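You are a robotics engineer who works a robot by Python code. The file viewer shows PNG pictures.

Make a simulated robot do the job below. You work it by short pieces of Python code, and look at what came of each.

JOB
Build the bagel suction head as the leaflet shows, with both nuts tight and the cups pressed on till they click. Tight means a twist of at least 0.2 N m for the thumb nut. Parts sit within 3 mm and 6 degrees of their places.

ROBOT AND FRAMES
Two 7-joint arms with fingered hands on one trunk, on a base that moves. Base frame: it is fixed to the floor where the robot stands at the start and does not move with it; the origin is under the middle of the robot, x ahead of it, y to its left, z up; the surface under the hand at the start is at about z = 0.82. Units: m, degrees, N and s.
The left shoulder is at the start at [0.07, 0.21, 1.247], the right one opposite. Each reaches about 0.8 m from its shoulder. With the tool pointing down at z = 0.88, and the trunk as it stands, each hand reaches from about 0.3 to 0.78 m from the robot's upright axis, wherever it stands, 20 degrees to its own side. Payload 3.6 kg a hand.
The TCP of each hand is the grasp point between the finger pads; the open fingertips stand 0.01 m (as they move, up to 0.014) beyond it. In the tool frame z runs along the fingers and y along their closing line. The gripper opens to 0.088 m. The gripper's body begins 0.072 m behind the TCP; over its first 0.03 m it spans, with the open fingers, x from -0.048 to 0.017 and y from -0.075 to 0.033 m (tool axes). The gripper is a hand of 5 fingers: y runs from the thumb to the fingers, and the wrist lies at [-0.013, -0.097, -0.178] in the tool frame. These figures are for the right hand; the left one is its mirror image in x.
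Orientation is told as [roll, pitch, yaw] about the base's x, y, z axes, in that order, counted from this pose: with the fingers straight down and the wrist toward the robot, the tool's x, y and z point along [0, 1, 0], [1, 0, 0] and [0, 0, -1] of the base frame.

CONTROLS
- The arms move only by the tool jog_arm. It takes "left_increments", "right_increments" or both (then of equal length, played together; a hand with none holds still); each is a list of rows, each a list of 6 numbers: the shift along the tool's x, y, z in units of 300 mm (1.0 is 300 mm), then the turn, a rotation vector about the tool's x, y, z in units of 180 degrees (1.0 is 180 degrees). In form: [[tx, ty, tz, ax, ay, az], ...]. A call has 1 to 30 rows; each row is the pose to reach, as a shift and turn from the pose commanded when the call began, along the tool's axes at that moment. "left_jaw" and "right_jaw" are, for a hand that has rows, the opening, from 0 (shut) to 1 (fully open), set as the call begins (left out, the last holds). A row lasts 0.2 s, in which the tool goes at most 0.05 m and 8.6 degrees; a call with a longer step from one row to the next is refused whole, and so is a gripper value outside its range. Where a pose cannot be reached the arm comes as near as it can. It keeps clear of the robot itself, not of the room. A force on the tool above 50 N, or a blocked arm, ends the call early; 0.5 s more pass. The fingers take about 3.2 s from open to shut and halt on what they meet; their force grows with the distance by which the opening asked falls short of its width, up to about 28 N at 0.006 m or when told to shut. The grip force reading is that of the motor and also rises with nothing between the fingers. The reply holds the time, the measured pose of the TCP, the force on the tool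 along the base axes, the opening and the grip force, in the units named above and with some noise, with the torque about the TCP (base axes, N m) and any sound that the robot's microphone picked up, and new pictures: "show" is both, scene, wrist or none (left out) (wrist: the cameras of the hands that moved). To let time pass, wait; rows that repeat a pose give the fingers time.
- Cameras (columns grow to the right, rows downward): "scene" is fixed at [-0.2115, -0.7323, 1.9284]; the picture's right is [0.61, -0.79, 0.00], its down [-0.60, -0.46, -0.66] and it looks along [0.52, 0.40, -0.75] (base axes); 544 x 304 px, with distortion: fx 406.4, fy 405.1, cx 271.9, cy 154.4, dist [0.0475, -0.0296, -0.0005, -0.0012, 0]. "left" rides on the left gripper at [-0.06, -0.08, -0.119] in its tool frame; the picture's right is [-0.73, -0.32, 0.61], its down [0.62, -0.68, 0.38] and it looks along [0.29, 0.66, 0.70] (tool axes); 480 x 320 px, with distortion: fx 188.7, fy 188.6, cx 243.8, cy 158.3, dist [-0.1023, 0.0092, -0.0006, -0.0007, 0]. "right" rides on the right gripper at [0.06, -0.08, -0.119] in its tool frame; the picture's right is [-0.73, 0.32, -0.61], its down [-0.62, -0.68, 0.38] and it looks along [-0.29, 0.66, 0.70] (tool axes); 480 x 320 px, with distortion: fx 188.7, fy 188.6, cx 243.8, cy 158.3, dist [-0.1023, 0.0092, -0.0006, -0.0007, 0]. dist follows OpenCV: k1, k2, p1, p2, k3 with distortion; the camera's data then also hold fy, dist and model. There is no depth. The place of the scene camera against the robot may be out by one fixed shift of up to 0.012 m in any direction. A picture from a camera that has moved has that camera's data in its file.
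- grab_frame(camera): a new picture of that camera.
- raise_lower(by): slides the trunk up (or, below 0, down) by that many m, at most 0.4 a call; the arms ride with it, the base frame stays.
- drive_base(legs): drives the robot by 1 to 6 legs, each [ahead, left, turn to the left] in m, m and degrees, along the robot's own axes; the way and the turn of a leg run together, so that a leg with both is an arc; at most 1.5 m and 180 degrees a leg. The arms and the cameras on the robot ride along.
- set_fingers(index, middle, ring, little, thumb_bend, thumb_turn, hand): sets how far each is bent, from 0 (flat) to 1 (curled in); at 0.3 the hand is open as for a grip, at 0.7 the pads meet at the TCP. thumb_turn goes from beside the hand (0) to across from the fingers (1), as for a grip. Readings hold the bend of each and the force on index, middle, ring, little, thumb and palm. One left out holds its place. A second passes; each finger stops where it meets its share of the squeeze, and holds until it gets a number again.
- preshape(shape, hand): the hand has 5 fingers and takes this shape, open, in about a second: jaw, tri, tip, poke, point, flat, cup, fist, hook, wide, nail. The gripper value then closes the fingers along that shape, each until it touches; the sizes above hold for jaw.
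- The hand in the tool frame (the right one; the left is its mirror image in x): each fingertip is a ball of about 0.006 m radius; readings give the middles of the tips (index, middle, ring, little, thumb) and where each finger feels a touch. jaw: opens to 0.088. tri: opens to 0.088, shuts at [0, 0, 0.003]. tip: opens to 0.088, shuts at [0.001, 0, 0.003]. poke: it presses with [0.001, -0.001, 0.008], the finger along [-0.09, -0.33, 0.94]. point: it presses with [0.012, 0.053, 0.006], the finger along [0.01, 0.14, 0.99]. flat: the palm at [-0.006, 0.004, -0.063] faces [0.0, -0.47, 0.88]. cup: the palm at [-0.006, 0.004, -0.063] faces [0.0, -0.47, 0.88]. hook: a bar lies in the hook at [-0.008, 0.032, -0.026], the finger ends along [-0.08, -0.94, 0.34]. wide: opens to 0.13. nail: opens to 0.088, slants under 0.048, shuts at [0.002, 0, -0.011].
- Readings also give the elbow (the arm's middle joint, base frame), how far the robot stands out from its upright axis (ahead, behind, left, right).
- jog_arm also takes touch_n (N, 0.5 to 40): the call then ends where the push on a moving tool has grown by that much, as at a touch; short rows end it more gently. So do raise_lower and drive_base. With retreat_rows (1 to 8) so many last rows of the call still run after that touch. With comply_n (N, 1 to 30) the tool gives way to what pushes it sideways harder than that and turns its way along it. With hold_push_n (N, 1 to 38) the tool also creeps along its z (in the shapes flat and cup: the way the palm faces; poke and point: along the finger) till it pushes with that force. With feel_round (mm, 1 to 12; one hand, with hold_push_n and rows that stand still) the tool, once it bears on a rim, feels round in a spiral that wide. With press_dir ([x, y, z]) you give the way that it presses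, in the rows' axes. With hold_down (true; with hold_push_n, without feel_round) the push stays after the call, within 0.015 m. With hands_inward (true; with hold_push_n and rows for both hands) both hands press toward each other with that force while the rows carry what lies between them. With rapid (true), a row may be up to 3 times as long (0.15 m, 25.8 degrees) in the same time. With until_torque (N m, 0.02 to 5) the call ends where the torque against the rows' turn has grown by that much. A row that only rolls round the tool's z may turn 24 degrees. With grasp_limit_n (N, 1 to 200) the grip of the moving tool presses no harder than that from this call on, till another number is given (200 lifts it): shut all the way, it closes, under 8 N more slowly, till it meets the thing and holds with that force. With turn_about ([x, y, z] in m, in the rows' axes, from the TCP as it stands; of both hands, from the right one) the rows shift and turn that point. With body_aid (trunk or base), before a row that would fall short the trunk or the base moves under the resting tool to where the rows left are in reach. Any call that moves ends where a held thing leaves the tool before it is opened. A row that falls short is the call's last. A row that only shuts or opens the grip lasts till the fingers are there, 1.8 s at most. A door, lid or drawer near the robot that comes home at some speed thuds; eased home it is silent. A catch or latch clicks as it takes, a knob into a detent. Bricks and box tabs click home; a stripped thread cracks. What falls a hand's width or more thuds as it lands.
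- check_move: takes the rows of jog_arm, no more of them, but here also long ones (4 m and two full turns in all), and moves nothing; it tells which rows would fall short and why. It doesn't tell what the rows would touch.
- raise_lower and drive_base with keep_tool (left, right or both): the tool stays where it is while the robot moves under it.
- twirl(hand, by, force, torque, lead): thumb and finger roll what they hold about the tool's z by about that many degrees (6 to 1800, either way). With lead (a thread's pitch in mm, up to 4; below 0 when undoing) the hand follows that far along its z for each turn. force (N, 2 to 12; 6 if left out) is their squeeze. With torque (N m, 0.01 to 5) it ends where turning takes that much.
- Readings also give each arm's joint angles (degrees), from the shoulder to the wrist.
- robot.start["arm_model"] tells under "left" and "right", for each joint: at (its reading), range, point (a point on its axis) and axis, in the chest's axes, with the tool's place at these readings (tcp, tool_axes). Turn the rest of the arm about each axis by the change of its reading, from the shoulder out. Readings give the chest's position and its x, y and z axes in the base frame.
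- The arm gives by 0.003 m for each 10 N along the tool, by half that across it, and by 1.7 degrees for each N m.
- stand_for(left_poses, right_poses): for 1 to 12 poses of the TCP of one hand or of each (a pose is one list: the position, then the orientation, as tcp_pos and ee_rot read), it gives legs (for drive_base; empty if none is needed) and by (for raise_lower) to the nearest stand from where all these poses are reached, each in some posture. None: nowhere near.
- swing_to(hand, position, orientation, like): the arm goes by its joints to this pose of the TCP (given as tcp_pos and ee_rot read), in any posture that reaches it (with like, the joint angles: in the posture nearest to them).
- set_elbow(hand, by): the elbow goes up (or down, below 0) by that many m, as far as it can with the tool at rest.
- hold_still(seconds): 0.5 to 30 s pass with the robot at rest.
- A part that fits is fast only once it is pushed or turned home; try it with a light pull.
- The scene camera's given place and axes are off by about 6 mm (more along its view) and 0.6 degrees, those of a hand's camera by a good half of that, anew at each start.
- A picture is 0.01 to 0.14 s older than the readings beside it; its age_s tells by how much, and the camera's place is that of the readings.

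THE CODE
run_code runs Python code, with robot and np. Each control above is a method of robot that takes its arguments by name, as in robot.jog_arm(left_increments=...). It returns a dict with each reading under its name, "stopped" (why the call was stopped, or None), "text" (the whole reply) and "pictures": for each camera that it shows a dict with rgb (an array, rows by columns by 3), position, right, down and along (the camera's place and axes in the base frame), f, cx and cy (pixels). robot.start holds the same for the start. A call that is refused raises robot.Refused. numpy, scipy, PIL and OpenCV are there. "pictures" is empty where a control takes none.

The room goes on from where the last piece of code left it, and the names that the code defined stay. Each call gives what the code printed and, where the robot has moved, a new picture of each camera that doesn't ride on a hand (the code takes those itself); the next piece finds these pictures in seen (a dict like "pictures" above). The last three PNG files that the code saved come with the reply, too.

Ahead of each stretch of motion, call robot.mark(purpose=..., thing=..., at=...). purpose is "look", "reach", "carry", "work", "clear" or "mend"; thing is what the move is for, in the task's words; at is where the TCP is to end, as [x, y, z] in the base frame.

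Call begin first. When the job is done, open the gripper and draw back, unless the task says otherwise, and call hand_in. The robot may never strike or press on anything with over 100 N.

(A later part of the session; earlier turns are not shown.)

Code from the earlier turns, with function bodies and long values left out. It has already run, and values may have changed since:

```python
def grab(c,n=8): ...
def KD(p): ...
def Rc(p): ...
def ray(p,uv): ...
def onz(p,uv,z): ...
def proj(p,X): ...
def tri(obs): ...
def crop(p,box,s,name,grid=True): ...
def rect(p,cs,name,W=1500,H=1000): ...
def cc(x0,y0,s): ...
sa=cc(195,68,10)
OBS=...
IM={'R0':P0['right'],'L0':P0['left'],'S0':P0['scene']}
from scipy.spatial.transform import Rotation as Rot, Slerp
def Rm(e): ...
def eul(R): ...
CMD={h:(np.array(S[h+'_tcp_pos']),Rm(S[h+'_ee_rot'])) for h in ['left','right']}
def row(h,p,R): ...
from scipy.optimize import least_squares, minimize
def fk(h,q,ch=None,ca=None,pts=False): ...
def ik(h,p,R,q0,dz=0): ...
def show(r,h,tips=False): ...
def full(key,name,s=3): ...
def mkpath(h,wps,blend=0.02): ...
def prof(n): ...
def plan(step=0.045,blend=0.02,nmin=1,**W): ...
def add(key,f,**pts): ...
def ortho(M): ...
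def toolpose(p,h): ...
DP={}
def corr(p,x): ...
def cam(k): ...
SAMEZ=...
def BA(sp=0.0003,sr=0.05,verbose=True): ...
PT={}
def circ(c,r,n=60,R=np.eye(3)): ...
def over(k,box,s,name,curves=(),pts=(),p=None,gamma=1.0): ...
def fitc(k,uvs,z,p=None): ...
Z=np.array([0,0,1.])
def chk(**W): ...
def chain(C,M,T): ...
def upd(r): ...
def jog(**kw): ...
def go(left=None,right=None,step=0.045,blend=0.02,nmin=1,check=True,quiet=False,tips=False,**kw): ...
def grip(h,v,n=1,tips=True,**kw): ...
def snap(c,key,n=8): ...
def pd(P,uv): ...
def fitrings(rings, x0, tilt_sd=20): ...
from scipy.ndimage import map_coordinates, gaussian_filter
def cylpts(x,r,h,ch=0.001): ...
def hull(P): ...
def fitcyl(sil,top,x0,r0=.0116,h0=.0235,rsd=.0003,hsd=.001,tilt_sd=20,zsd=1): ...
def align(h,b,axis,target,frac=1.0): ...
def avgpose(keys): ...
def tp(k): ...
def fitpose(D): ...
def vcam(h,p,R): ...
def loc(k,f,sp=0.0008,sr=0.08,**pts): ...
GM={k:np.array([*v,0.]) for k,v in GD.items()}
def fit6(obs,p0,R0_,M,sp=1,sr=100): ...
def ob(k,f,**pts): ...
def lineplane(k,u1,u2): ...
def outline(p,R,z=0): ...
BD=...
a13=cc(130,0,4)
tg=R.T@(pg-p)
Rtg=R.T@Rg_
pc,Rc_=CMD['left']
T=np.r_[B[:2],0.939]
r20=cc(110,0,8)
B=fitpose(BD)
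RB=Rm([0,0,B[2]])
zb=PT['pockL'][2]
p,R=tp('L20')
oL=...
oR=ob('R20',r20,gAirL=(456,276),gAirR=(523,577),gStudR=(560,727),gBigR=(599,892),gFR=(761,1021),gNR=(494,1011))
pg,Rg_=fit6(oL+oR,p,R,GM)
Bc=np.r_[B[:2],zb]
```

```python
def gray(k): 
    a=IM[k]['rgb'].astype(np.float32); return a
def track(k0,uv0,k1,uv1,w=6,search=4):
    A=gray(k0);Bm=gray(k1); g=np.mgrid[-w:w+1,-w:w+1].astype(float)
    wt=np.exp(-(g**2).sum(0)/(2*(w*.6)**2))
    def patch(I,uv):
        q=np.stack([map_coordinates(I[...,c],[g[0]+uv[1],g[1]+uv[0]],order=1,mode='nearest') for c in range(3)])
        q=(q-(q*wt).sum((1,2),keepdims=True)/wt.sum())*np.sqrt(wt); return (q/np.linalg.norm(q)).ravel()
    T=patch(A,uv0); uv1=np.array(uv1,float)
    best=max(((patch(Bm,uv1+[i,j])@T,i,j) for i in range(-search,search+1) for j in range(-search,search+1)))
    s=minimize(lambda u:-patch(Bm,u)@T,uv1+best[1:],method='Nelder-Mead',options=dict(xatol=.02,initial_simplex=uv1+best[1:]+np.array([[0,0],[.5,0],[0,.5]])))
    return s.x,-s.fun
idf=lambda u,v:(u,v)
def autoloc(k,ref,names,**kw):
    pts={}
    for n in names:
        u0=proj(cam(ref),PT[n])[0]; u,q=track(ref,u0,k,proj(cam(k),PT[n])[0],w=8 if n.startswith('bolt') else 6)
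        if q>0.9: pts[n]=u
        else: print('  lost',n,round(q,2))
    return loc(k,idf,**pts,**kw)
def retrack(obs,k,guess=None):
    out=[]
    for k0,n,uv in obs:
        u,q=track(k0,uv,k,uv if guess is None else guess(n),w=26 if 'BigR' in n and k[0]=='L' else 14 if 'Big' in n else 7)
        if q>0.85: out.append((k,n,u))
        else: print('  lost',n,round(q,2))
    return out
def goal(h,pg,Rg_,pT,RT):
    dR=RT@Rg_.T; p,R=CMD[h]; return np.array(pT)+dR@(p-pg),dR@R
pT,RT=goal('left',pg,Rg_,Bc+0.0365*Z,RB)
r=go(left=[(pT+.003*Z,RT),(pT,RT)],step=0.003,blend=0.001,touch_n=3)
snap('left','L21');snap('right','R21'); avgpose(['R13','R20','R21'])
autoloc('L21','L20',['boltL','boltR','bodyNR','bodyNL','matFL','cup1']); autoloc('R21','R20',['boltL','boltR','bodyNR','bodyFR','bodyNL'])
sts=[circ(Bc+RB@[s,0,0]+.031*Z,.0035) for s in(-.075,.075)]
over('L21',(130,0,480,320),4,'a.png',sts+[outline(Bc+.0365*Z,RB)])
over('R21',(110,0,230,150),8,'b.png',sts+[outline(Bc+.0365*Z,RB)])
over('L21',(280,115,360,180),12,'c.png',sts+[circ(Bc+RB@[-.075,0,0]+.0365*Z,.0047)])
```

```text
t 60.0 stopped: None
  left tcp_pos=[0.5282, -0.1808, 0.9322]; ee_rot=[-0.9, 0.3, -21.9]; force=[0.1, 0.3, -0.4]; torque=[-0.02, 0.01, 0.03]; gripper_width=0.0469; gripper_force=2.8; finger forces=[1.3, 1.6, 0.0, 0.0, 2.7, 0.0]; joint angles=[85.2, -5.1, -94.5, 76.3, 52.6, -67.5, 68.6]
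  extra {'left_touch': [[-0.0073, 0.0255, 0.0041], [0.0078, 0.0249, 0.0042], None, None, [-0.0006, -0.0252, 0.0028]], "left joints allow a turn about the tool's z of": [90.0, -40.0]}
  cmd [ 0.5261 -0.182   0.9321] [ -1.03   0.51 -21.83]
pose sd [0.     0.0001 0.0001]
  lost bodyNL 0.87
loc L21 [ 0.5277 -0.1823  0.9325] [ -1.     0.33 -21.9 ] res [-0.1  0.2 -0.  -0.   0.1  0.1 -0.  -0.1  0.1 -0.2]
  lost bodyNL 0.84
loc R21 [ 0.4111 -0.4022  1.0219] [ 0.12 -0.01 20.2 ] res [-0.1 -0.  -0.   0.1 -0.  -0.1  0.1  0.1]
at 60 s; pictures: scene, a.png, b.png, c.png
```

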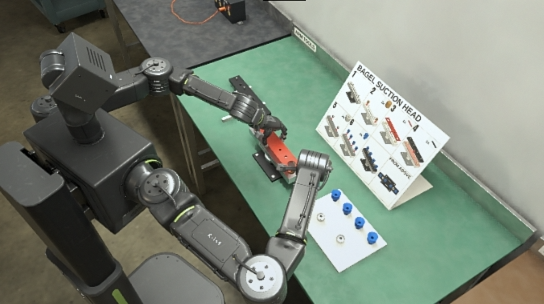

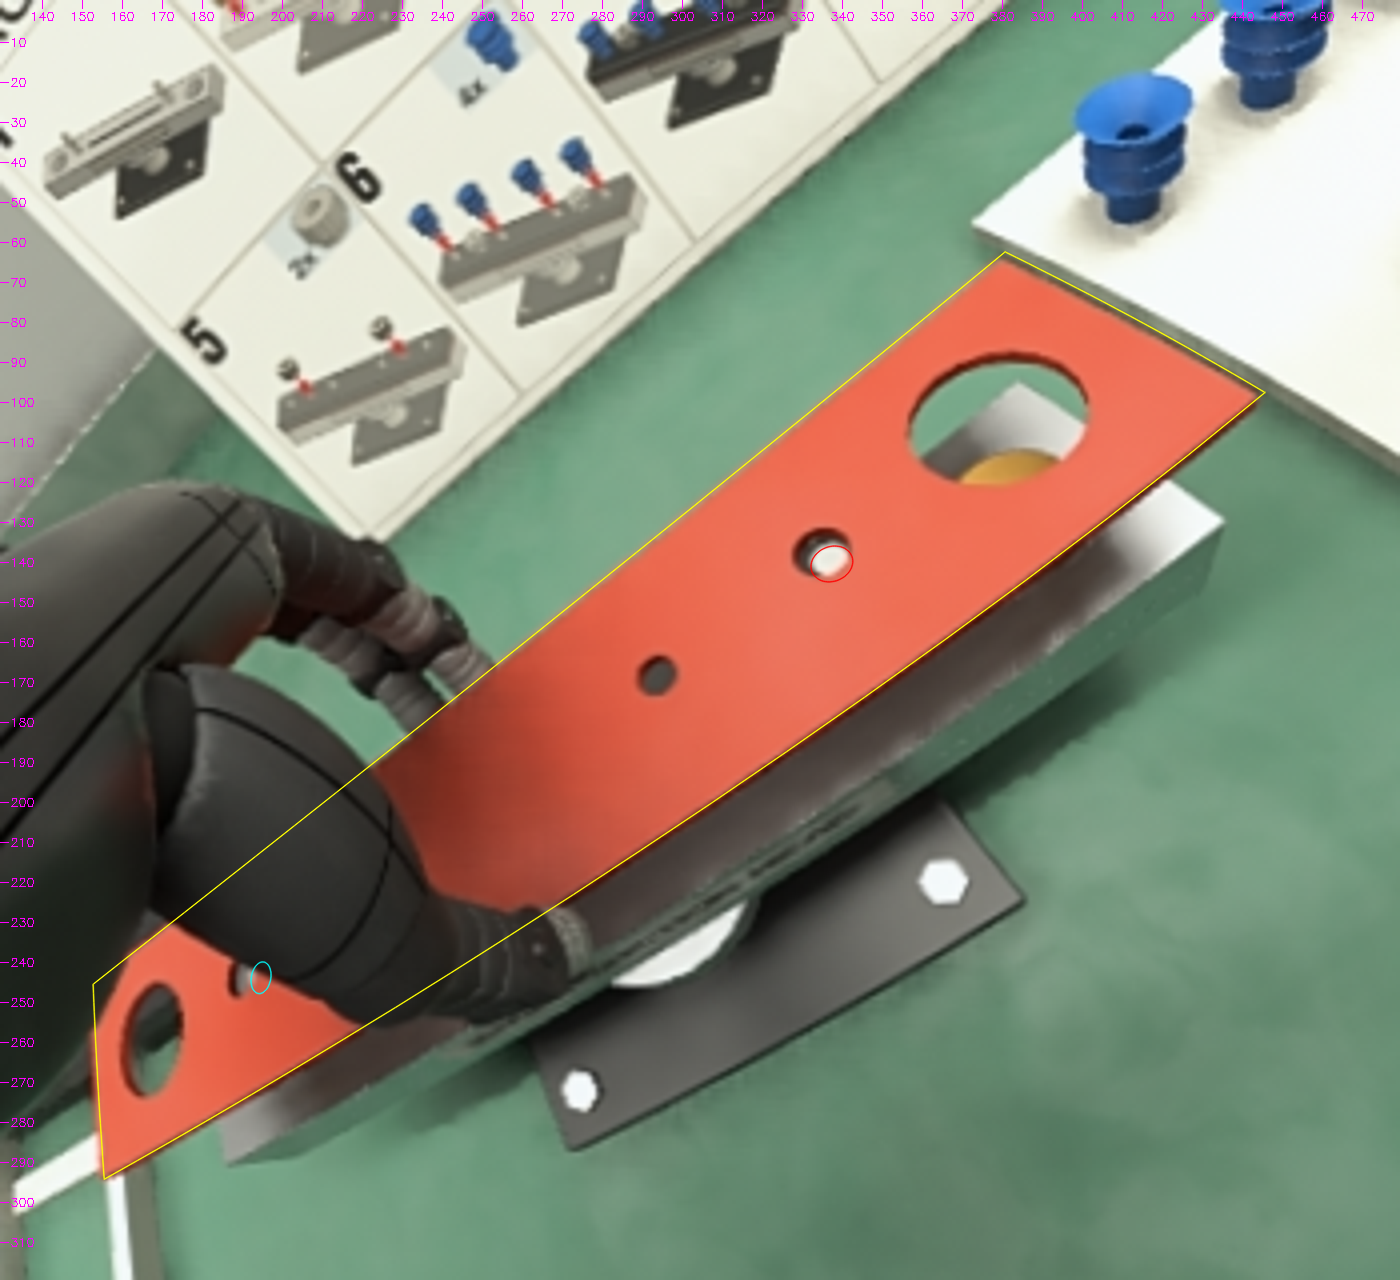

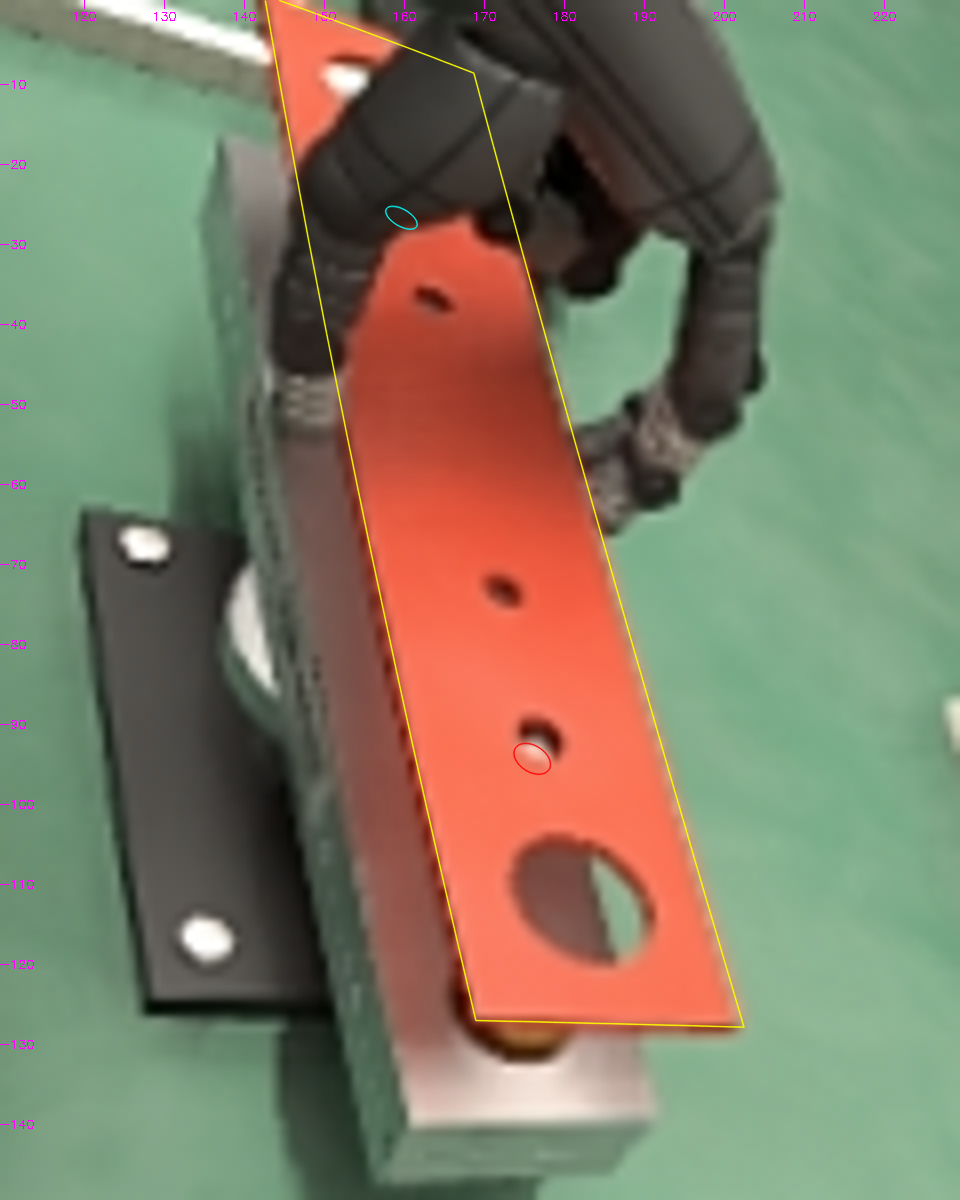

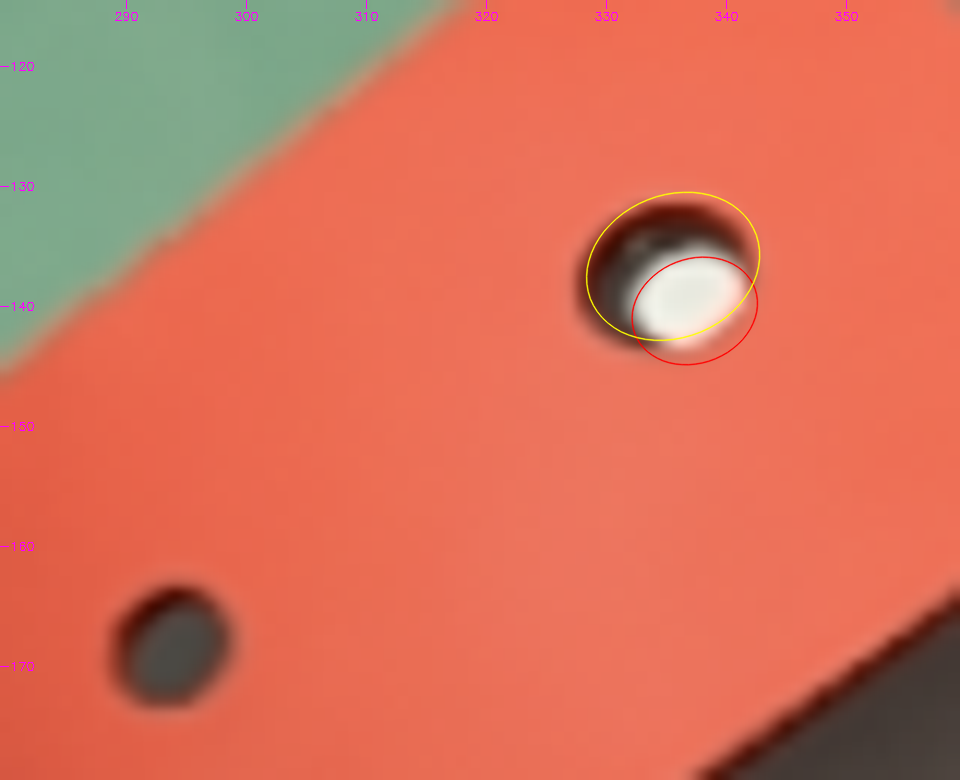

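```python
oL=[('L21',n,uv) for k,n,uv in oL]
oR=ob('R21',r20,gAirL=(433,299),gAirR=(503,591),gStudR=(540,739),gBigR=(582,901),gFR=(743,1030),gNR=(479,1019))
pg,Rg_=fit6(oL+oR,pg,Rg_,GM)
for n in['gStudL','gStudR']: print(n,RB.T@(pg+Rg_@GM[n]-Bc))
d=Bc-pg; d[2]=0; d*=0.7; print(d)
pc,Rc_=CMD['left']
r=go(left=[(pc+d-.0005*Z,Rc_),(pc+d-.008*Z,Rc_)],step=0.002,blend=0.0005,touch_n=2,tips=True)
snap('left','L22');snap('right','R22'); avgpose(['R13','R20','R21','R22']); DP['R22']=DP['R21']
autoloc('L22','L21',['boltL','boltR','bodyNR','matFL','cup1'])
over('L22',(130,0,480,320),4,'a.png',sts+[outline(Bc+.028*Z,RB)])
over('R22',(110,0,230,150),8,'b.png',sts+[outline(Bc+.028*Z,RB)])
```

```text
pose [ 0.5274 -0.1827  0.932 ] rel [ 0.22  0.16 -0.  ] res [ 0.   0.3  0.1  0.  -0.  -0.5  0.1  0.1 -0.2 -0.1 -0.1  0.3 -0.1 -0.2  0.1  0.6  0.1  0.2  0.1  0.1  0.1 -0.1 -0.3 -0.4 -0.7  0.1] sd [0.1 0.1 0.2] [0.2 0.5 0.1]
gStudL [ 0.0756  0.0001 -0.0362]
gStudR [-0.0744  0.0001 -0.0358]
[-0.0002 -0.0004  0.    ]
t 62.0 stopped: None
  left tcp_pos=[0.5261, -0.1818, 0.9242]; ee_rot=[-1.0, 0.3, -21.9]; force=[0.3, -0.4, -0.4]; torque=[0.0, 0.02, 0.01]; gripper_width=0.0466; gripper_force=2.2; finger forces=[1.2, 1.4, 0.0, 0.1, 2.5, 0.1]; joint angles=[84.3, -5.4, -95.0, 76.0, 51.7, -67.0, 69.0]; fingertips=[[-0.008, 0.0292, 0.0033], [0.0072, 0.0288, 0.0029], [0.0209, -0.0047, -0.0522], [0.0301, -0.0053, -0.0566], [-0.0002, -0.0309, 0.0029]]; bend=[0.49, 0.49, 0.99, 1.0, 0.49, 1.0]
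  extra {'left_touch': [[-0.0074, 0.0238, 0.0026], [0.007, 0.0241, 0.0031], None, None, [-0.0003, -0.0266, 0.0031]], "left joints allow a turn about the tool's z of": [90.0, -40.0]}
  cmd [ 0.5259 -0.1823  0.9241] [ -1.03   0.51 -21.83]
pose sd [0. 0. 0.]
loc L22 [ 0.5263 -0.1832  0.9242] [ -0.99   0.28 -21.88] res [-0.1  0.1  0.1  0.1 -0.   0.   0.  -0.  -0.1 -0.2]
at 62 s; pictures: scene, a.png, b.png
```

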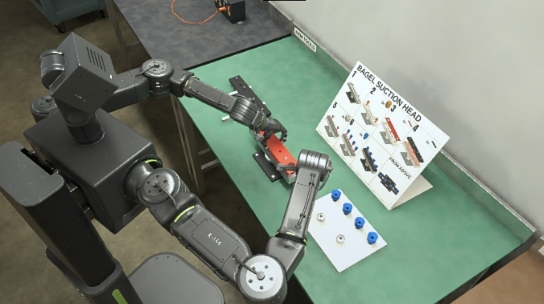

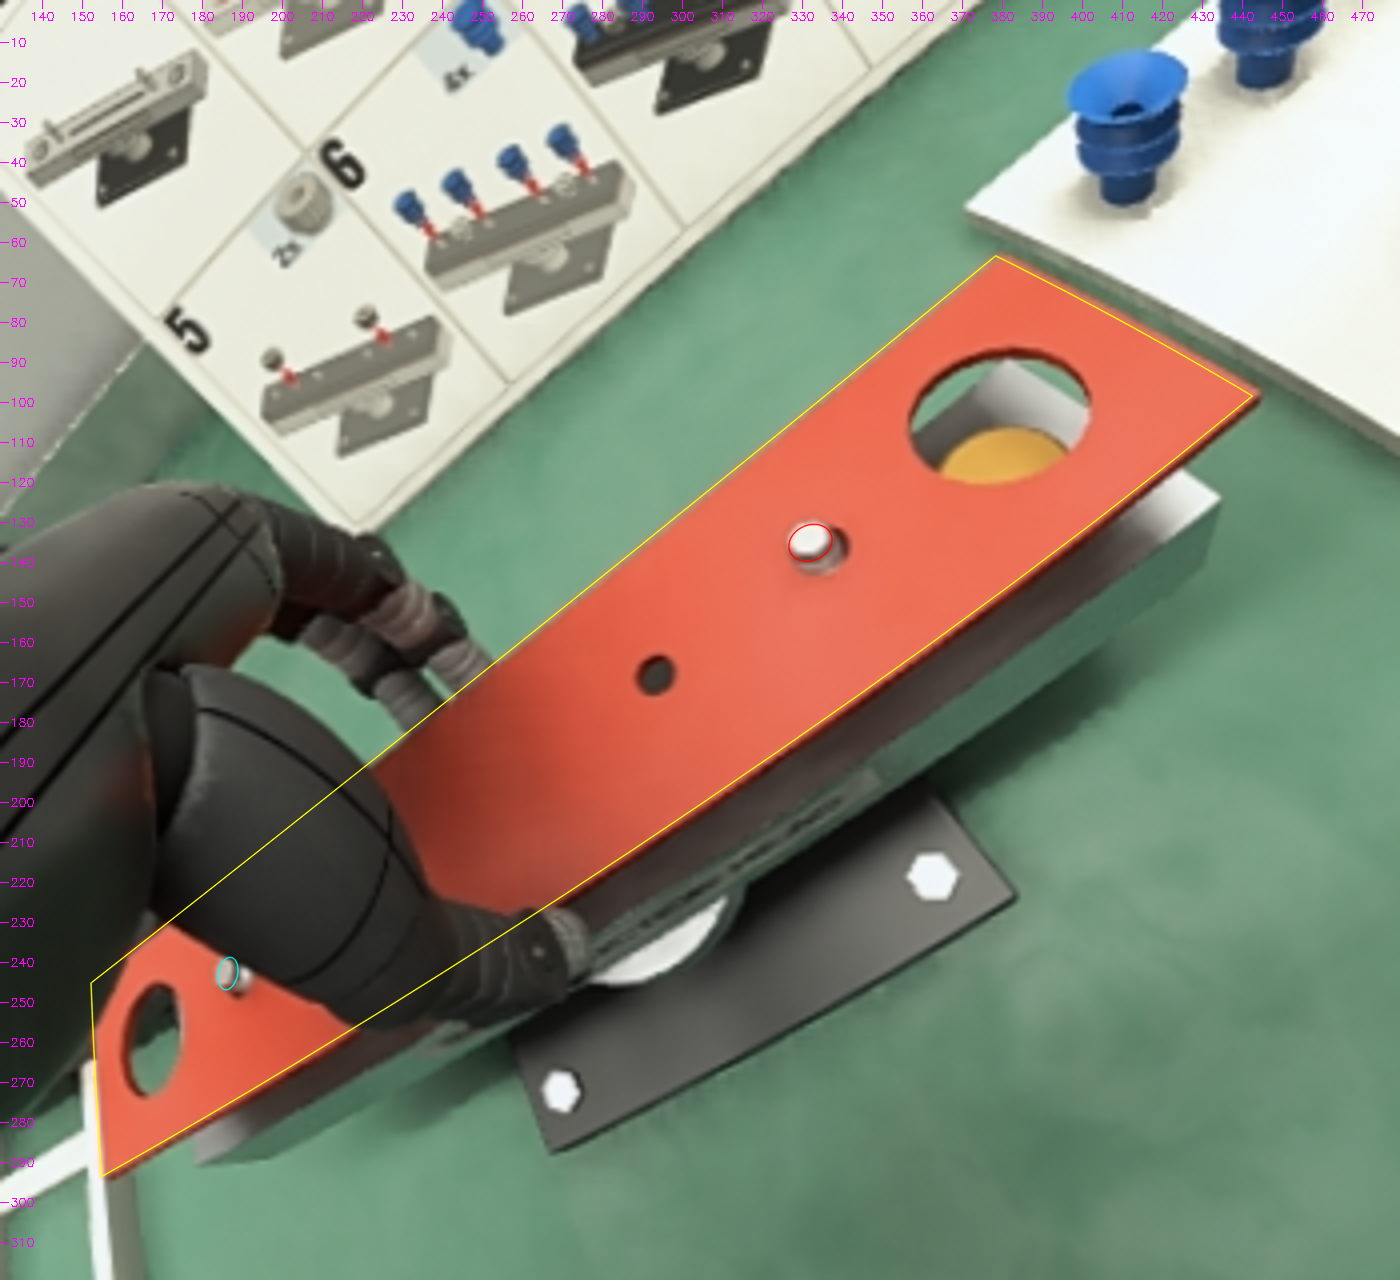

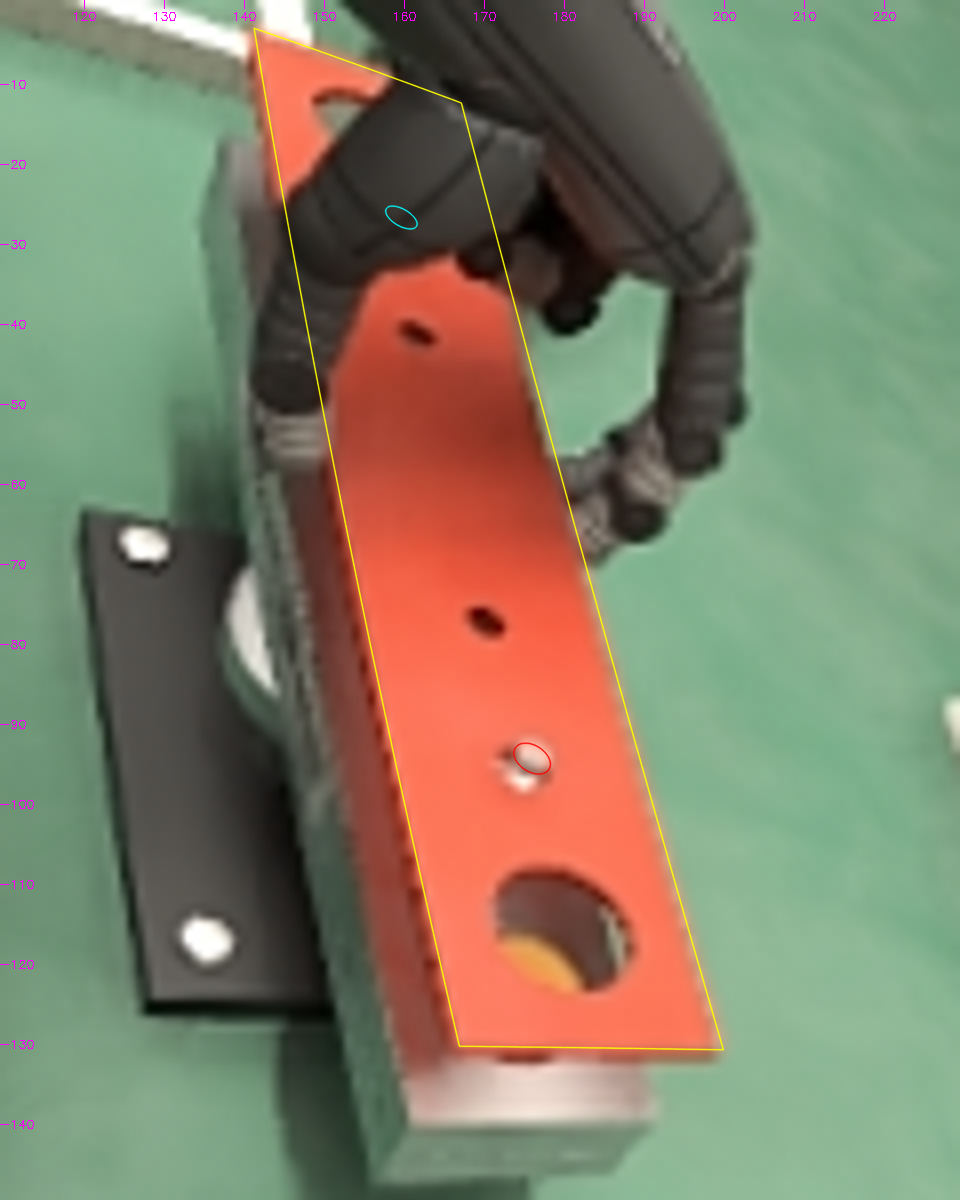

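```python
pc,Rc_=CMD['left']; d=np.array([.0007,0.0002,0])
r=go(left=[(pc+d-.003*Z,Rc_),(pc+d-.025*Z,Rc_)],step=0.004,blend=0.001,touch_n=2.5,tips=True)
snap('left','L23');snap('right','R23'); avgpose(['R13','R20','R21','R22','R23']); DP['R23']=DP['R21']
autoloc('L23','L22',['boltL','boltR','matFL','cup1'])
over('L23',(130,0,480,320),4,'a.png',sts+[outline(Bc+.0033*Z,RB)])
over('R23',(110,0,230,160),8,'b.png',sts+[outline(Bc+.0033*Z,RB)])
```

```text
t 64.1 stopped: None
  left tcp_pos=[0.5275, -0.1829, 0.9003]; ee_rot=[-0.9, 0.2, -21.9]; force=[2.1, -0.3, 1.6]; torque=[0.0, -0.06, 0.0]; gripper_width=0.0469; gripper_force=3.6; finger forces=[2.3, 2.3, 0.1, 0.0, 2.8, 0.1]; joint angles=[79.6, -5.4, -93.4, 74.9, 47.1, -67.1, 67.8]; fingertips=[[-0.008, 0.0292, 0.0033], [0.0081, 0.0286, 0.0031], [0.021, -0.0054, -0.0511], [0.03, -0.006, -0.0562], [-0.0002, -0.0297, 0.0027]]; bend=[0.49, 0.49, 0.99, 1.0, 0.48, 1.0]
  extra {'left_touch': [[-0.0086, 0.0253, 0.004], [0.0078, 0.0253, 0.0044], None, None, [-0.0003, -0.0257, 0.0028]], "left joints allow a turn about the tool's z of": [90.0, -40.0]}
  cmd [ 0.5266 -0.1821  0.8991] [ -1.03   0.51 -21.83]
pose sd [0. 0. 0.]
loc L23 [ 0.5268 -0.1828  0.9007] [ -0.97   0.2  -21.86] res [ 0.1  0.  -0.1  0.2  0.   0.2 -0.1 -0.4]
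at 64 s; pictures: scene, a.png, b.png
```

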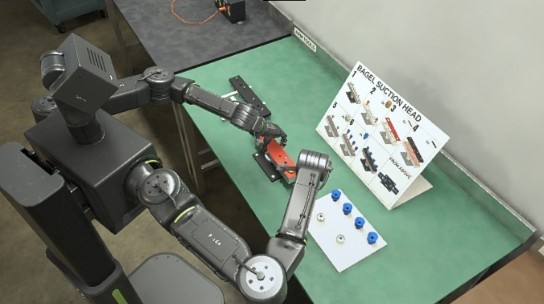

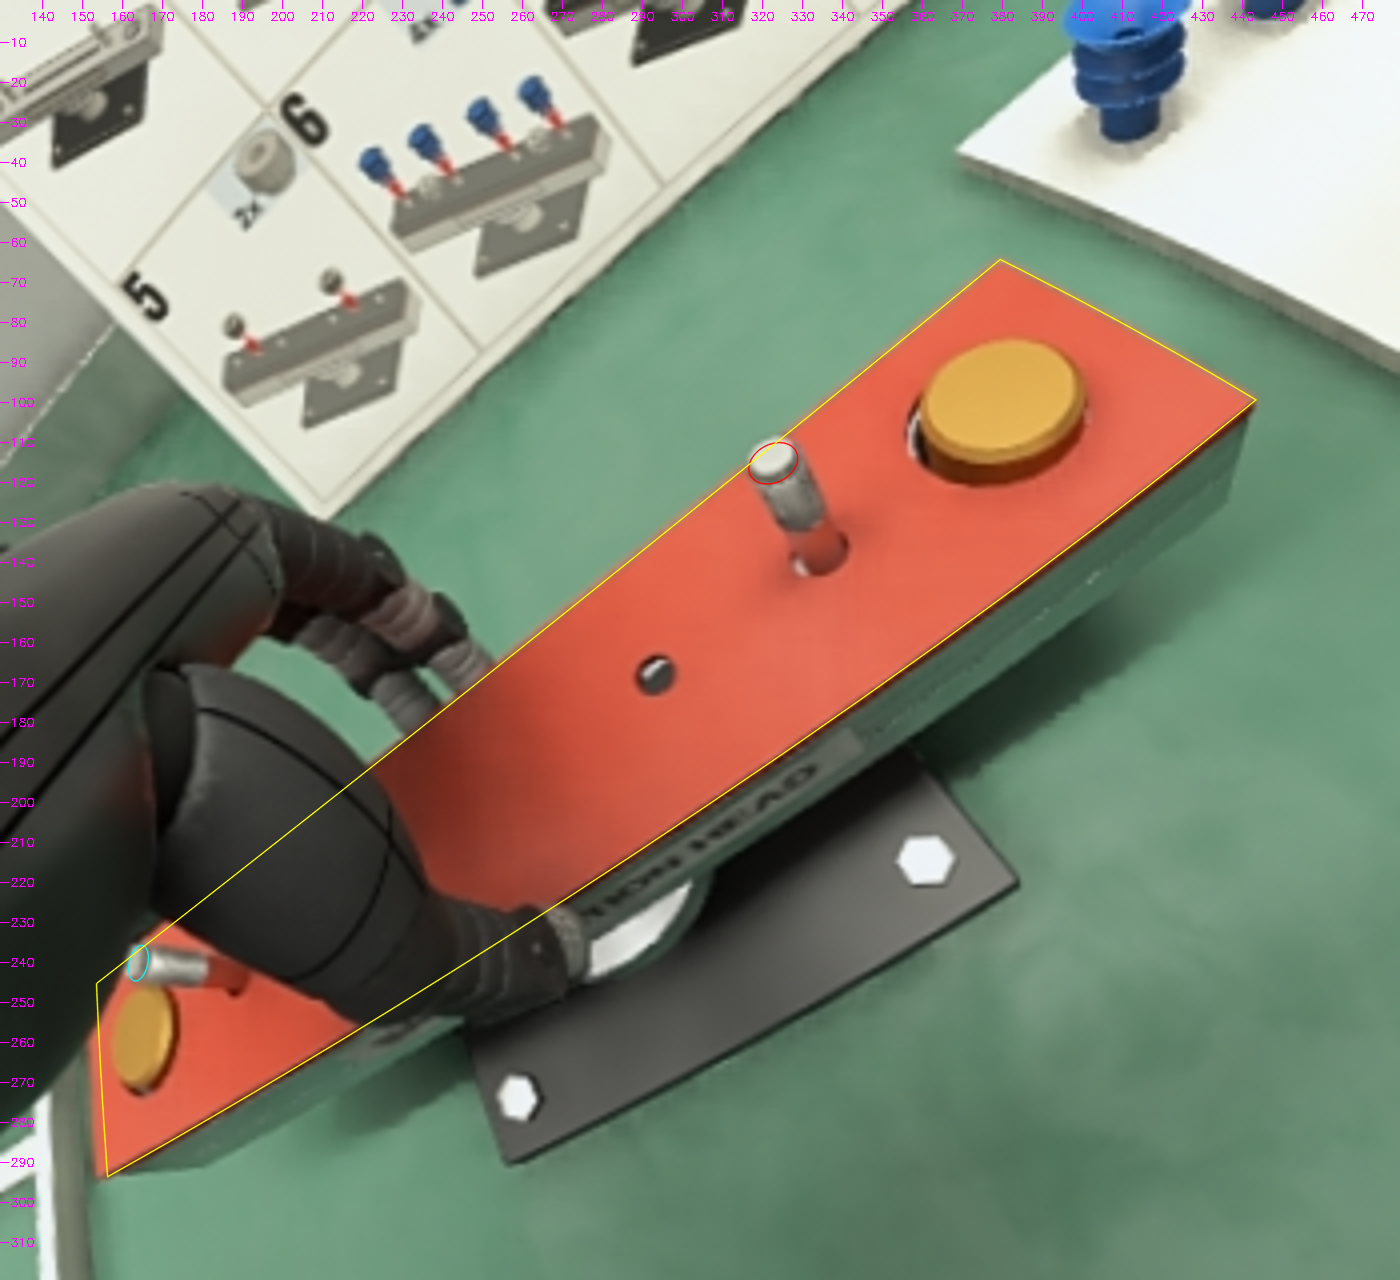

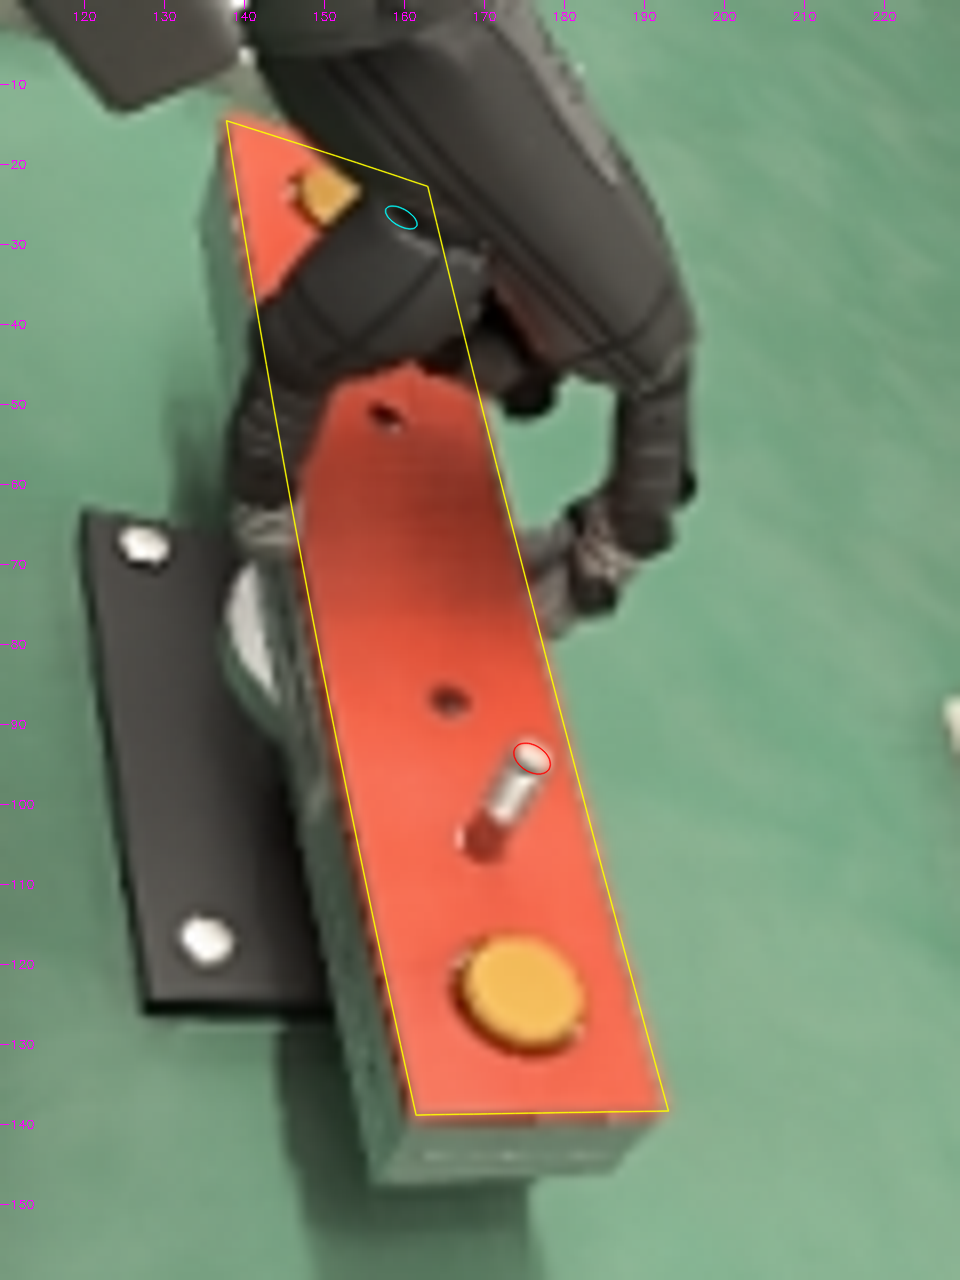

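```python
PD_=dict(pStudR=(-.075,0),pStudL=(.075,0),pNip4=(-.11,0),pNip3=(-.04,0),pNip2=(.04,0),pFR=(-.135,.025),pNR=(-.135,-.025))
PL=fitpose(PD_); RP_=Rm([0,0,PL[2]]); gp=np.r_[PL[:2],0.8452]
pc,Rc_=CMD['left']
robot.mark(purpose='clear',thing='red gasket',at=(pc+.06*Z).tolist())
r=grip('left',0.75,tips=False)
robot.mark(purpose='reach',thing='black plate',at=gp.tolist())
r=go(left=[(np.r_[pc[:2],0.975],RB),(np.r_[gp[:2]*.6+pc[:2]*.4,0.955],RP_),(gp+.07*Z,RP_),(gp+.022*Z,RP_)],blend=0.025,tips=True)
snap('left','L24');snap('right','R24'); avgpose(['R13','R20','R21','R22','R23','R24']); DP['R24']=DP['R21']
over('L24',(130,0,480,320),4,'a.png',pts=[PT[n] for n in PT if n[0] in 'pr' and n[:4]!='pock'])
over('R24',(110,0,230,160),8,'b.png',sts+[outline(Bc+.0033*Z,RB)])
print(tp('L24')[0])
```

```text
[  0.7344   0.0998 -22.3279] [-0.1  0.3 -0.   0.3 -0.   0.2  0.2  0.1  0.1 -0.1  0.3 -0.6 -0.3 -0.1]
t 65.7 stopped: None
  left tcp_pos=[0.5268, -0.182, 0.8998]; ee_rot=[-1.0, 0.3, -21.9]; force=[-0.2, -0.4, 0.0]; torque=[-0.02, -0.01, 0.04]; gripper_width=0.0672; gripper_force=0.2; finger forces=[0.0, 0.0, 0.0, 0.0, 0.0, 0.0]; joint angles=[79.6, -5.5, -93.4, 74.8, 47.1, -67.1, 67.9]
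  extra {'left_mean force': [0.54, -0.15, 0.29], 'right_mean force': [-0.14, -0.13, -0.13], "left joints allow a turn about the tool's z of": [90.0, -40.0]}
t 69.3 stopped: None
  left tcp_pos=[0.7338, 0.1018, 0.8688]; ee_rot=[0.0, 0.0, -22.0]; force=[0.2, 0.0, 0.3]; torque=[0.01, -0.03, 0.01]; gripper_width=0.0673; gripper_force=0.1; finger forces=[0.1, 0.0, 0.0, 0.0, 0.1, 0.0]; joint angles=[75.9, 9.4, -79.9, 31.7, 76.1, -45.0, 0.0]; fingertips=[[-0.0067, 0.0385, 0.0033], [0.0079, 0.0377, 0.0034], [0.0212, -0.0061, -0.0471], [0.0307, -0.006, -0.051], [-0.001, -0.0396, 0.0025]]; bend=[0.4, 0.41, 0.95, 0.96, 0.39, 0.99]
  extra {"left joints allow a turn about the tool's z of": [0.0, -50.0]}
  cmd [0.7344 0.0998 0.8672] [  0.     0.   -22.33]
pose sd [0. 0. 0.]
[0.7347 0.0989 0.8672]
at 69 s; pictures: scene, a.png, b.png
```

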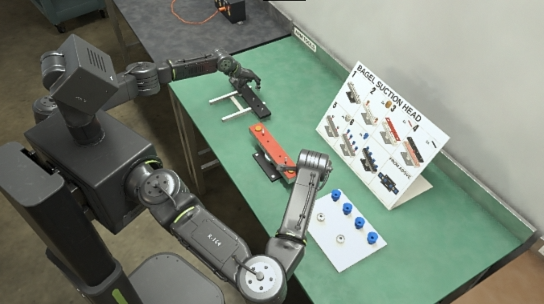

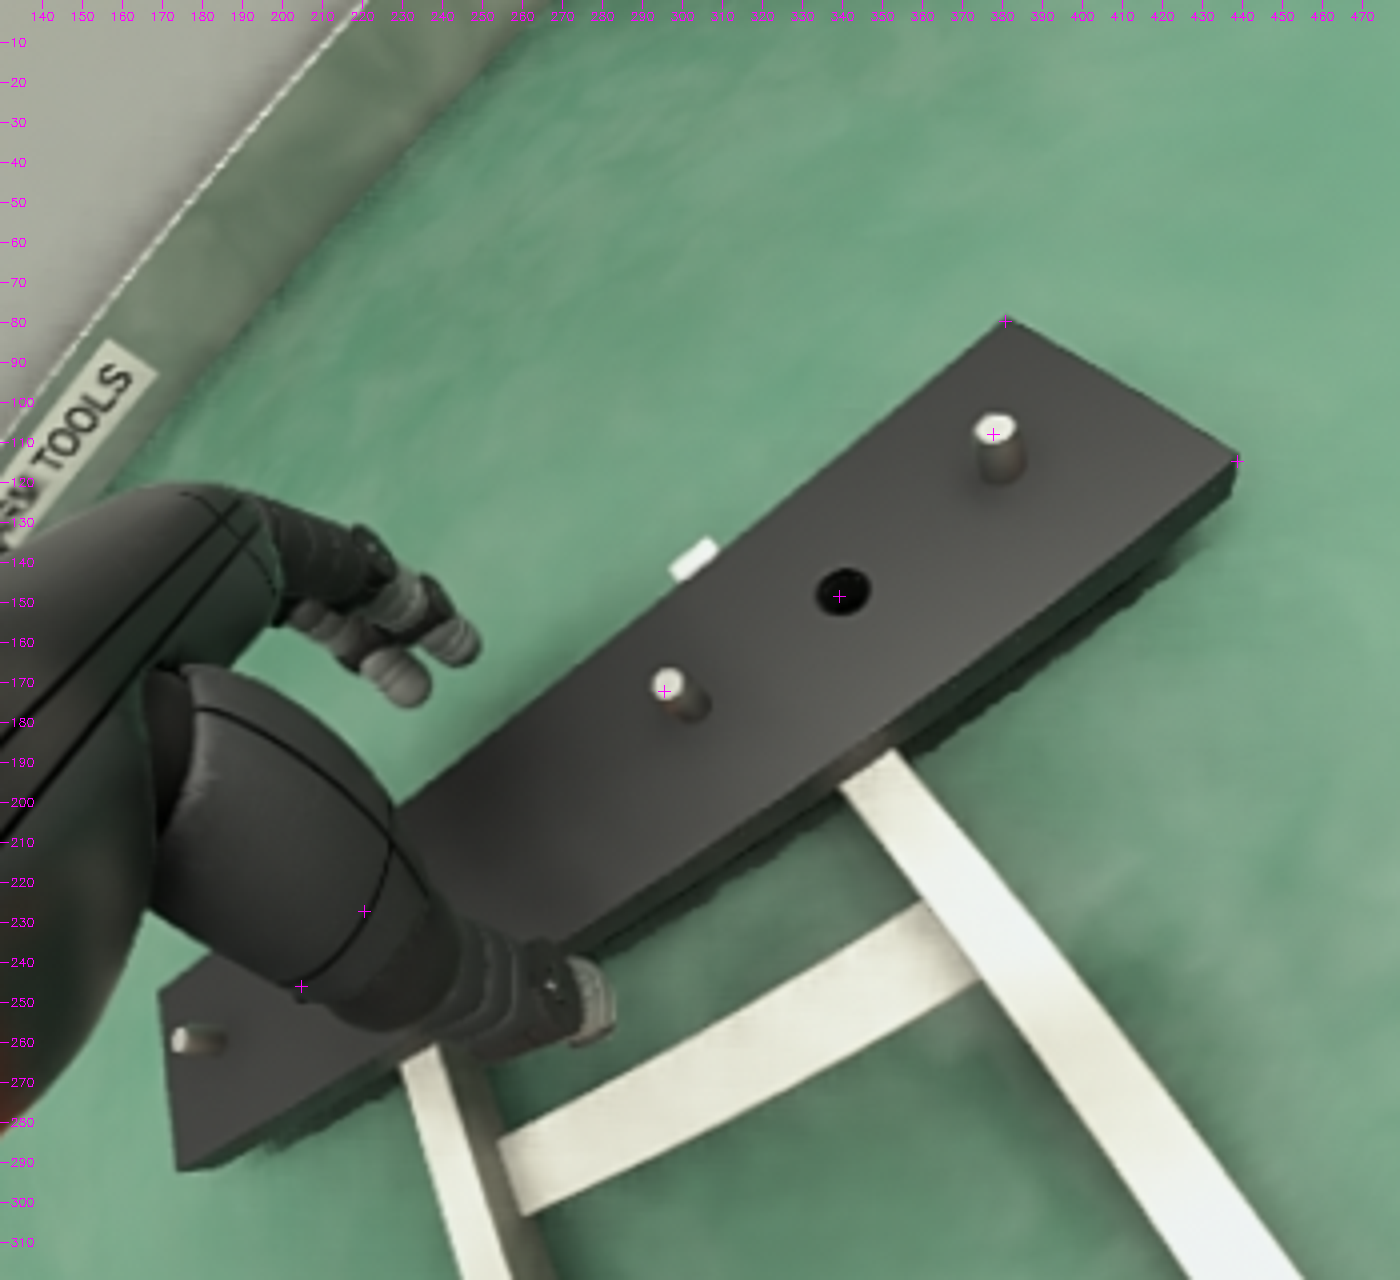

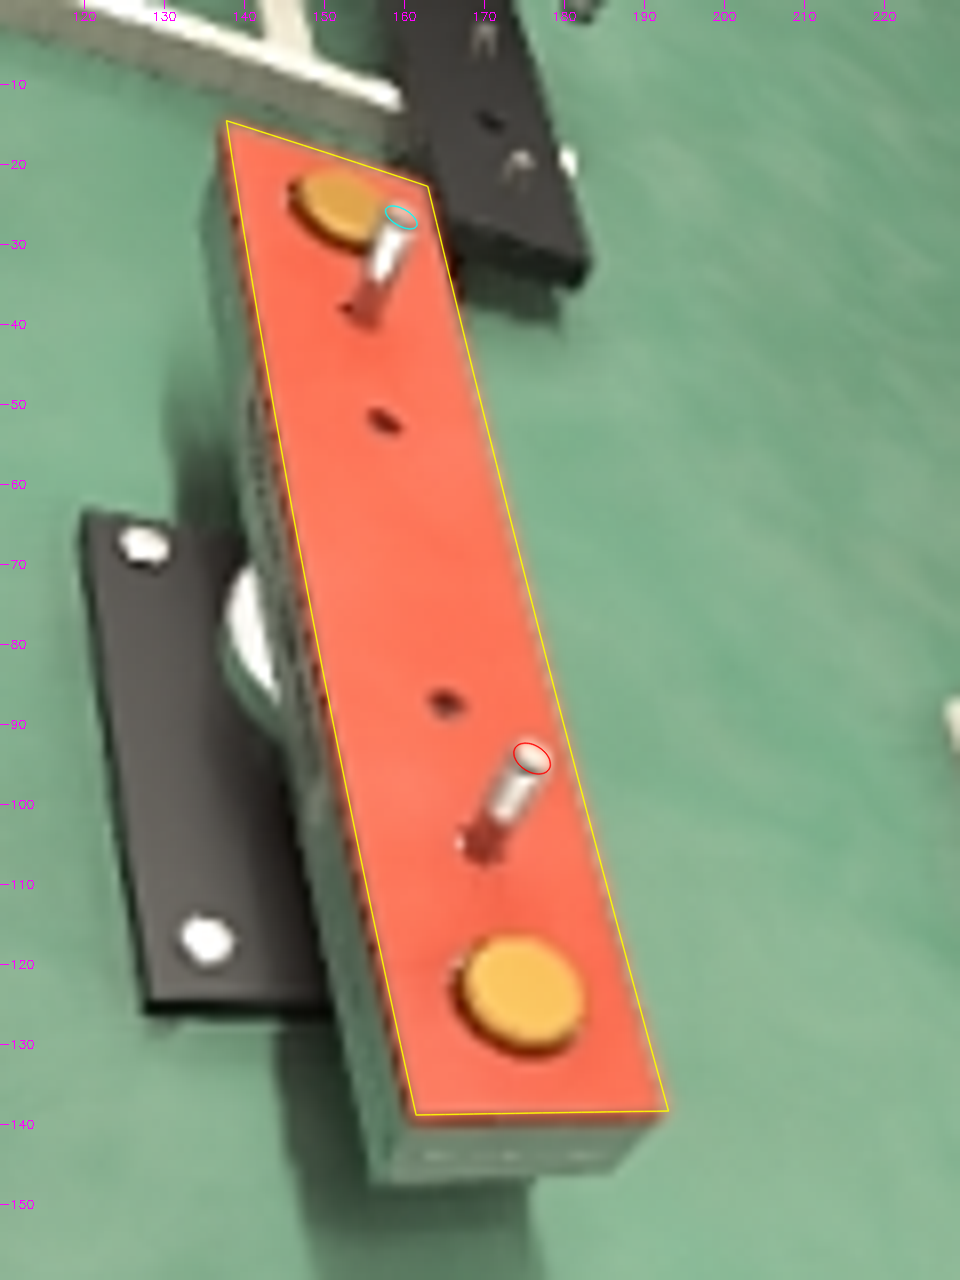

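```python
add('L24',a13,pNip4=(995,428),pNip3=(668,684),pNip1=(179,1041),pStudR=(843,592),pFR=(1007,315),pNR=(1240,454),pNL=(177,1172),pFL=(157,992))
add('S0',sa,pNL=(338,108),pFL=(438,70))
SAMEZ[7].append('pNip1'); SAMEZ[8]+=['pNL','pFL']
BA(0.0008,0.08,False)
PD_.update(pNip1=(.11,0),pNL=(.135,-.025),pFL=(.135,.025))
PL=fitpose(PD_); RP_=Rm([0,0,PL[2]]); zp=PT['pFR'][2]; hn=PT['pNip3'][2]-zp; print(zp,hn,PT['rail1'])
B=fitpose(BD); RB=Rm([0,0,B[2]]); zb=PT['pockL'][2]; Bc=np.r_[B[:2],zb]
PM={k:np.array([*v,-hn if 'Nip' in k else 0]) for k,v in PD_.items()}
gp=np.r_[PL[:2],zp-0.0065+0.003]
p,R=tp('L24'); print(p,eul(R),gp)
pc,Rc_=CMD['left']; T=pc+gp-p+0.0007*Z; RT=Rm([0,0,PL[2]-0.15])
r=go(left=[(T+.008*Z,RT),(T,RT)],step=0.01,blend=0.004,left_jaw=0.059/0.088)
snap('left','L25'); p,R=autoloc('L25','L24',['pNip4','pNip3','pNip1','pStudR','pFR','pNR','pNL','pFL']); e=R.T@(gp-p); print(e)
if np.abs(e).max()<0.0015:
    r=grip('left',0.043/0.088,n=2,grasp_limit_n=12)
snap('left','L26')
over('L26',(130,0,480,320),4,'a.png',pts=[PT[n] for n in PT if n[0] in 'pr' and n[:4]!='pock'],p=dict(cam('L25'),rgb=IM['L26']['rgb']))
```

```text
right [3.9637 1.6392 0.7813] [ 0.1872 -0.0309  0.0136] sd [0.4749 0.4236 0.9853]
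left [-2.5869 -3.4683  7.3102] [-0.0138 -0.0675  0.0426] sd [0.4702 0.443  1.1882]
scene [ 0.9609  0.8566 -3.5264] [-0.2683  0.234   0.0369] sd [4.6707 4.337  2.7114]
rms 0.45677833004912016
[  0.7344   0.0994 -22.2803] [-0.  -0.1 -0.2  0.1 -0.1 -0.1  0.  -0.1 -0.1 -0.4  0.1 -0.8 -0.4 -0.4 -0.1 -0.1  0.2  1.3  0.6  0.5]
0.8489192666288838 0.011970323166418995 [0.5714 0.097  0.8352]
[  0.5271  -0.1833 -22.2587] [ 0.3 -0.4  0.6 -0.3 -0.2 -0.1 -0.3  0.5 -0.1  0.2 -0.  -0.2 -0.3  0.1  0.2 -0.   0.   0.3 -0.  -0.2]
[0.7346 0.0999 0.8672] [ -0.0237   0.0148 -22.1457] [0.7344 0.0994 0.8454]
t 71.5 stopped: None
  left tcp_pos=[0.7341, 0.099, 0.8465]; ee_rot=[0.0, 0.0, -22.0]; force=[0.6, 0.1, 0.2]; torque=[0.02, 0.02, -0.02]; gripper_width=0.0611; gripper_force=0.1; finger forces=[0.1, 0.0, 0.1, 0.0, 0.0, 0.0]; joint angles=[74.0, 6.4, -78.7, 26.0, 76.9, -42.7, -3.9]
  extra {"left joints allow a turn about the tool's z of": [0.0, -40.0]}
  cmd [0.7342 0.0993 0.8462] [  0.     0.   -22.43]
  lost pNip1 0.73
  lost pFL 0.63
loc L25 [0.7342 0.0977 0.8457] [ -0.01   0.03 -22.14] res [ 0.   0.2  0.1 -0.1 -0.3  0.3 -0.   0.1  0.2 -0.3 -0.1 -0.2]
[ 0.0016 -0.0005  0.0002]
at 72 s; pictures: scene, a.png
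```

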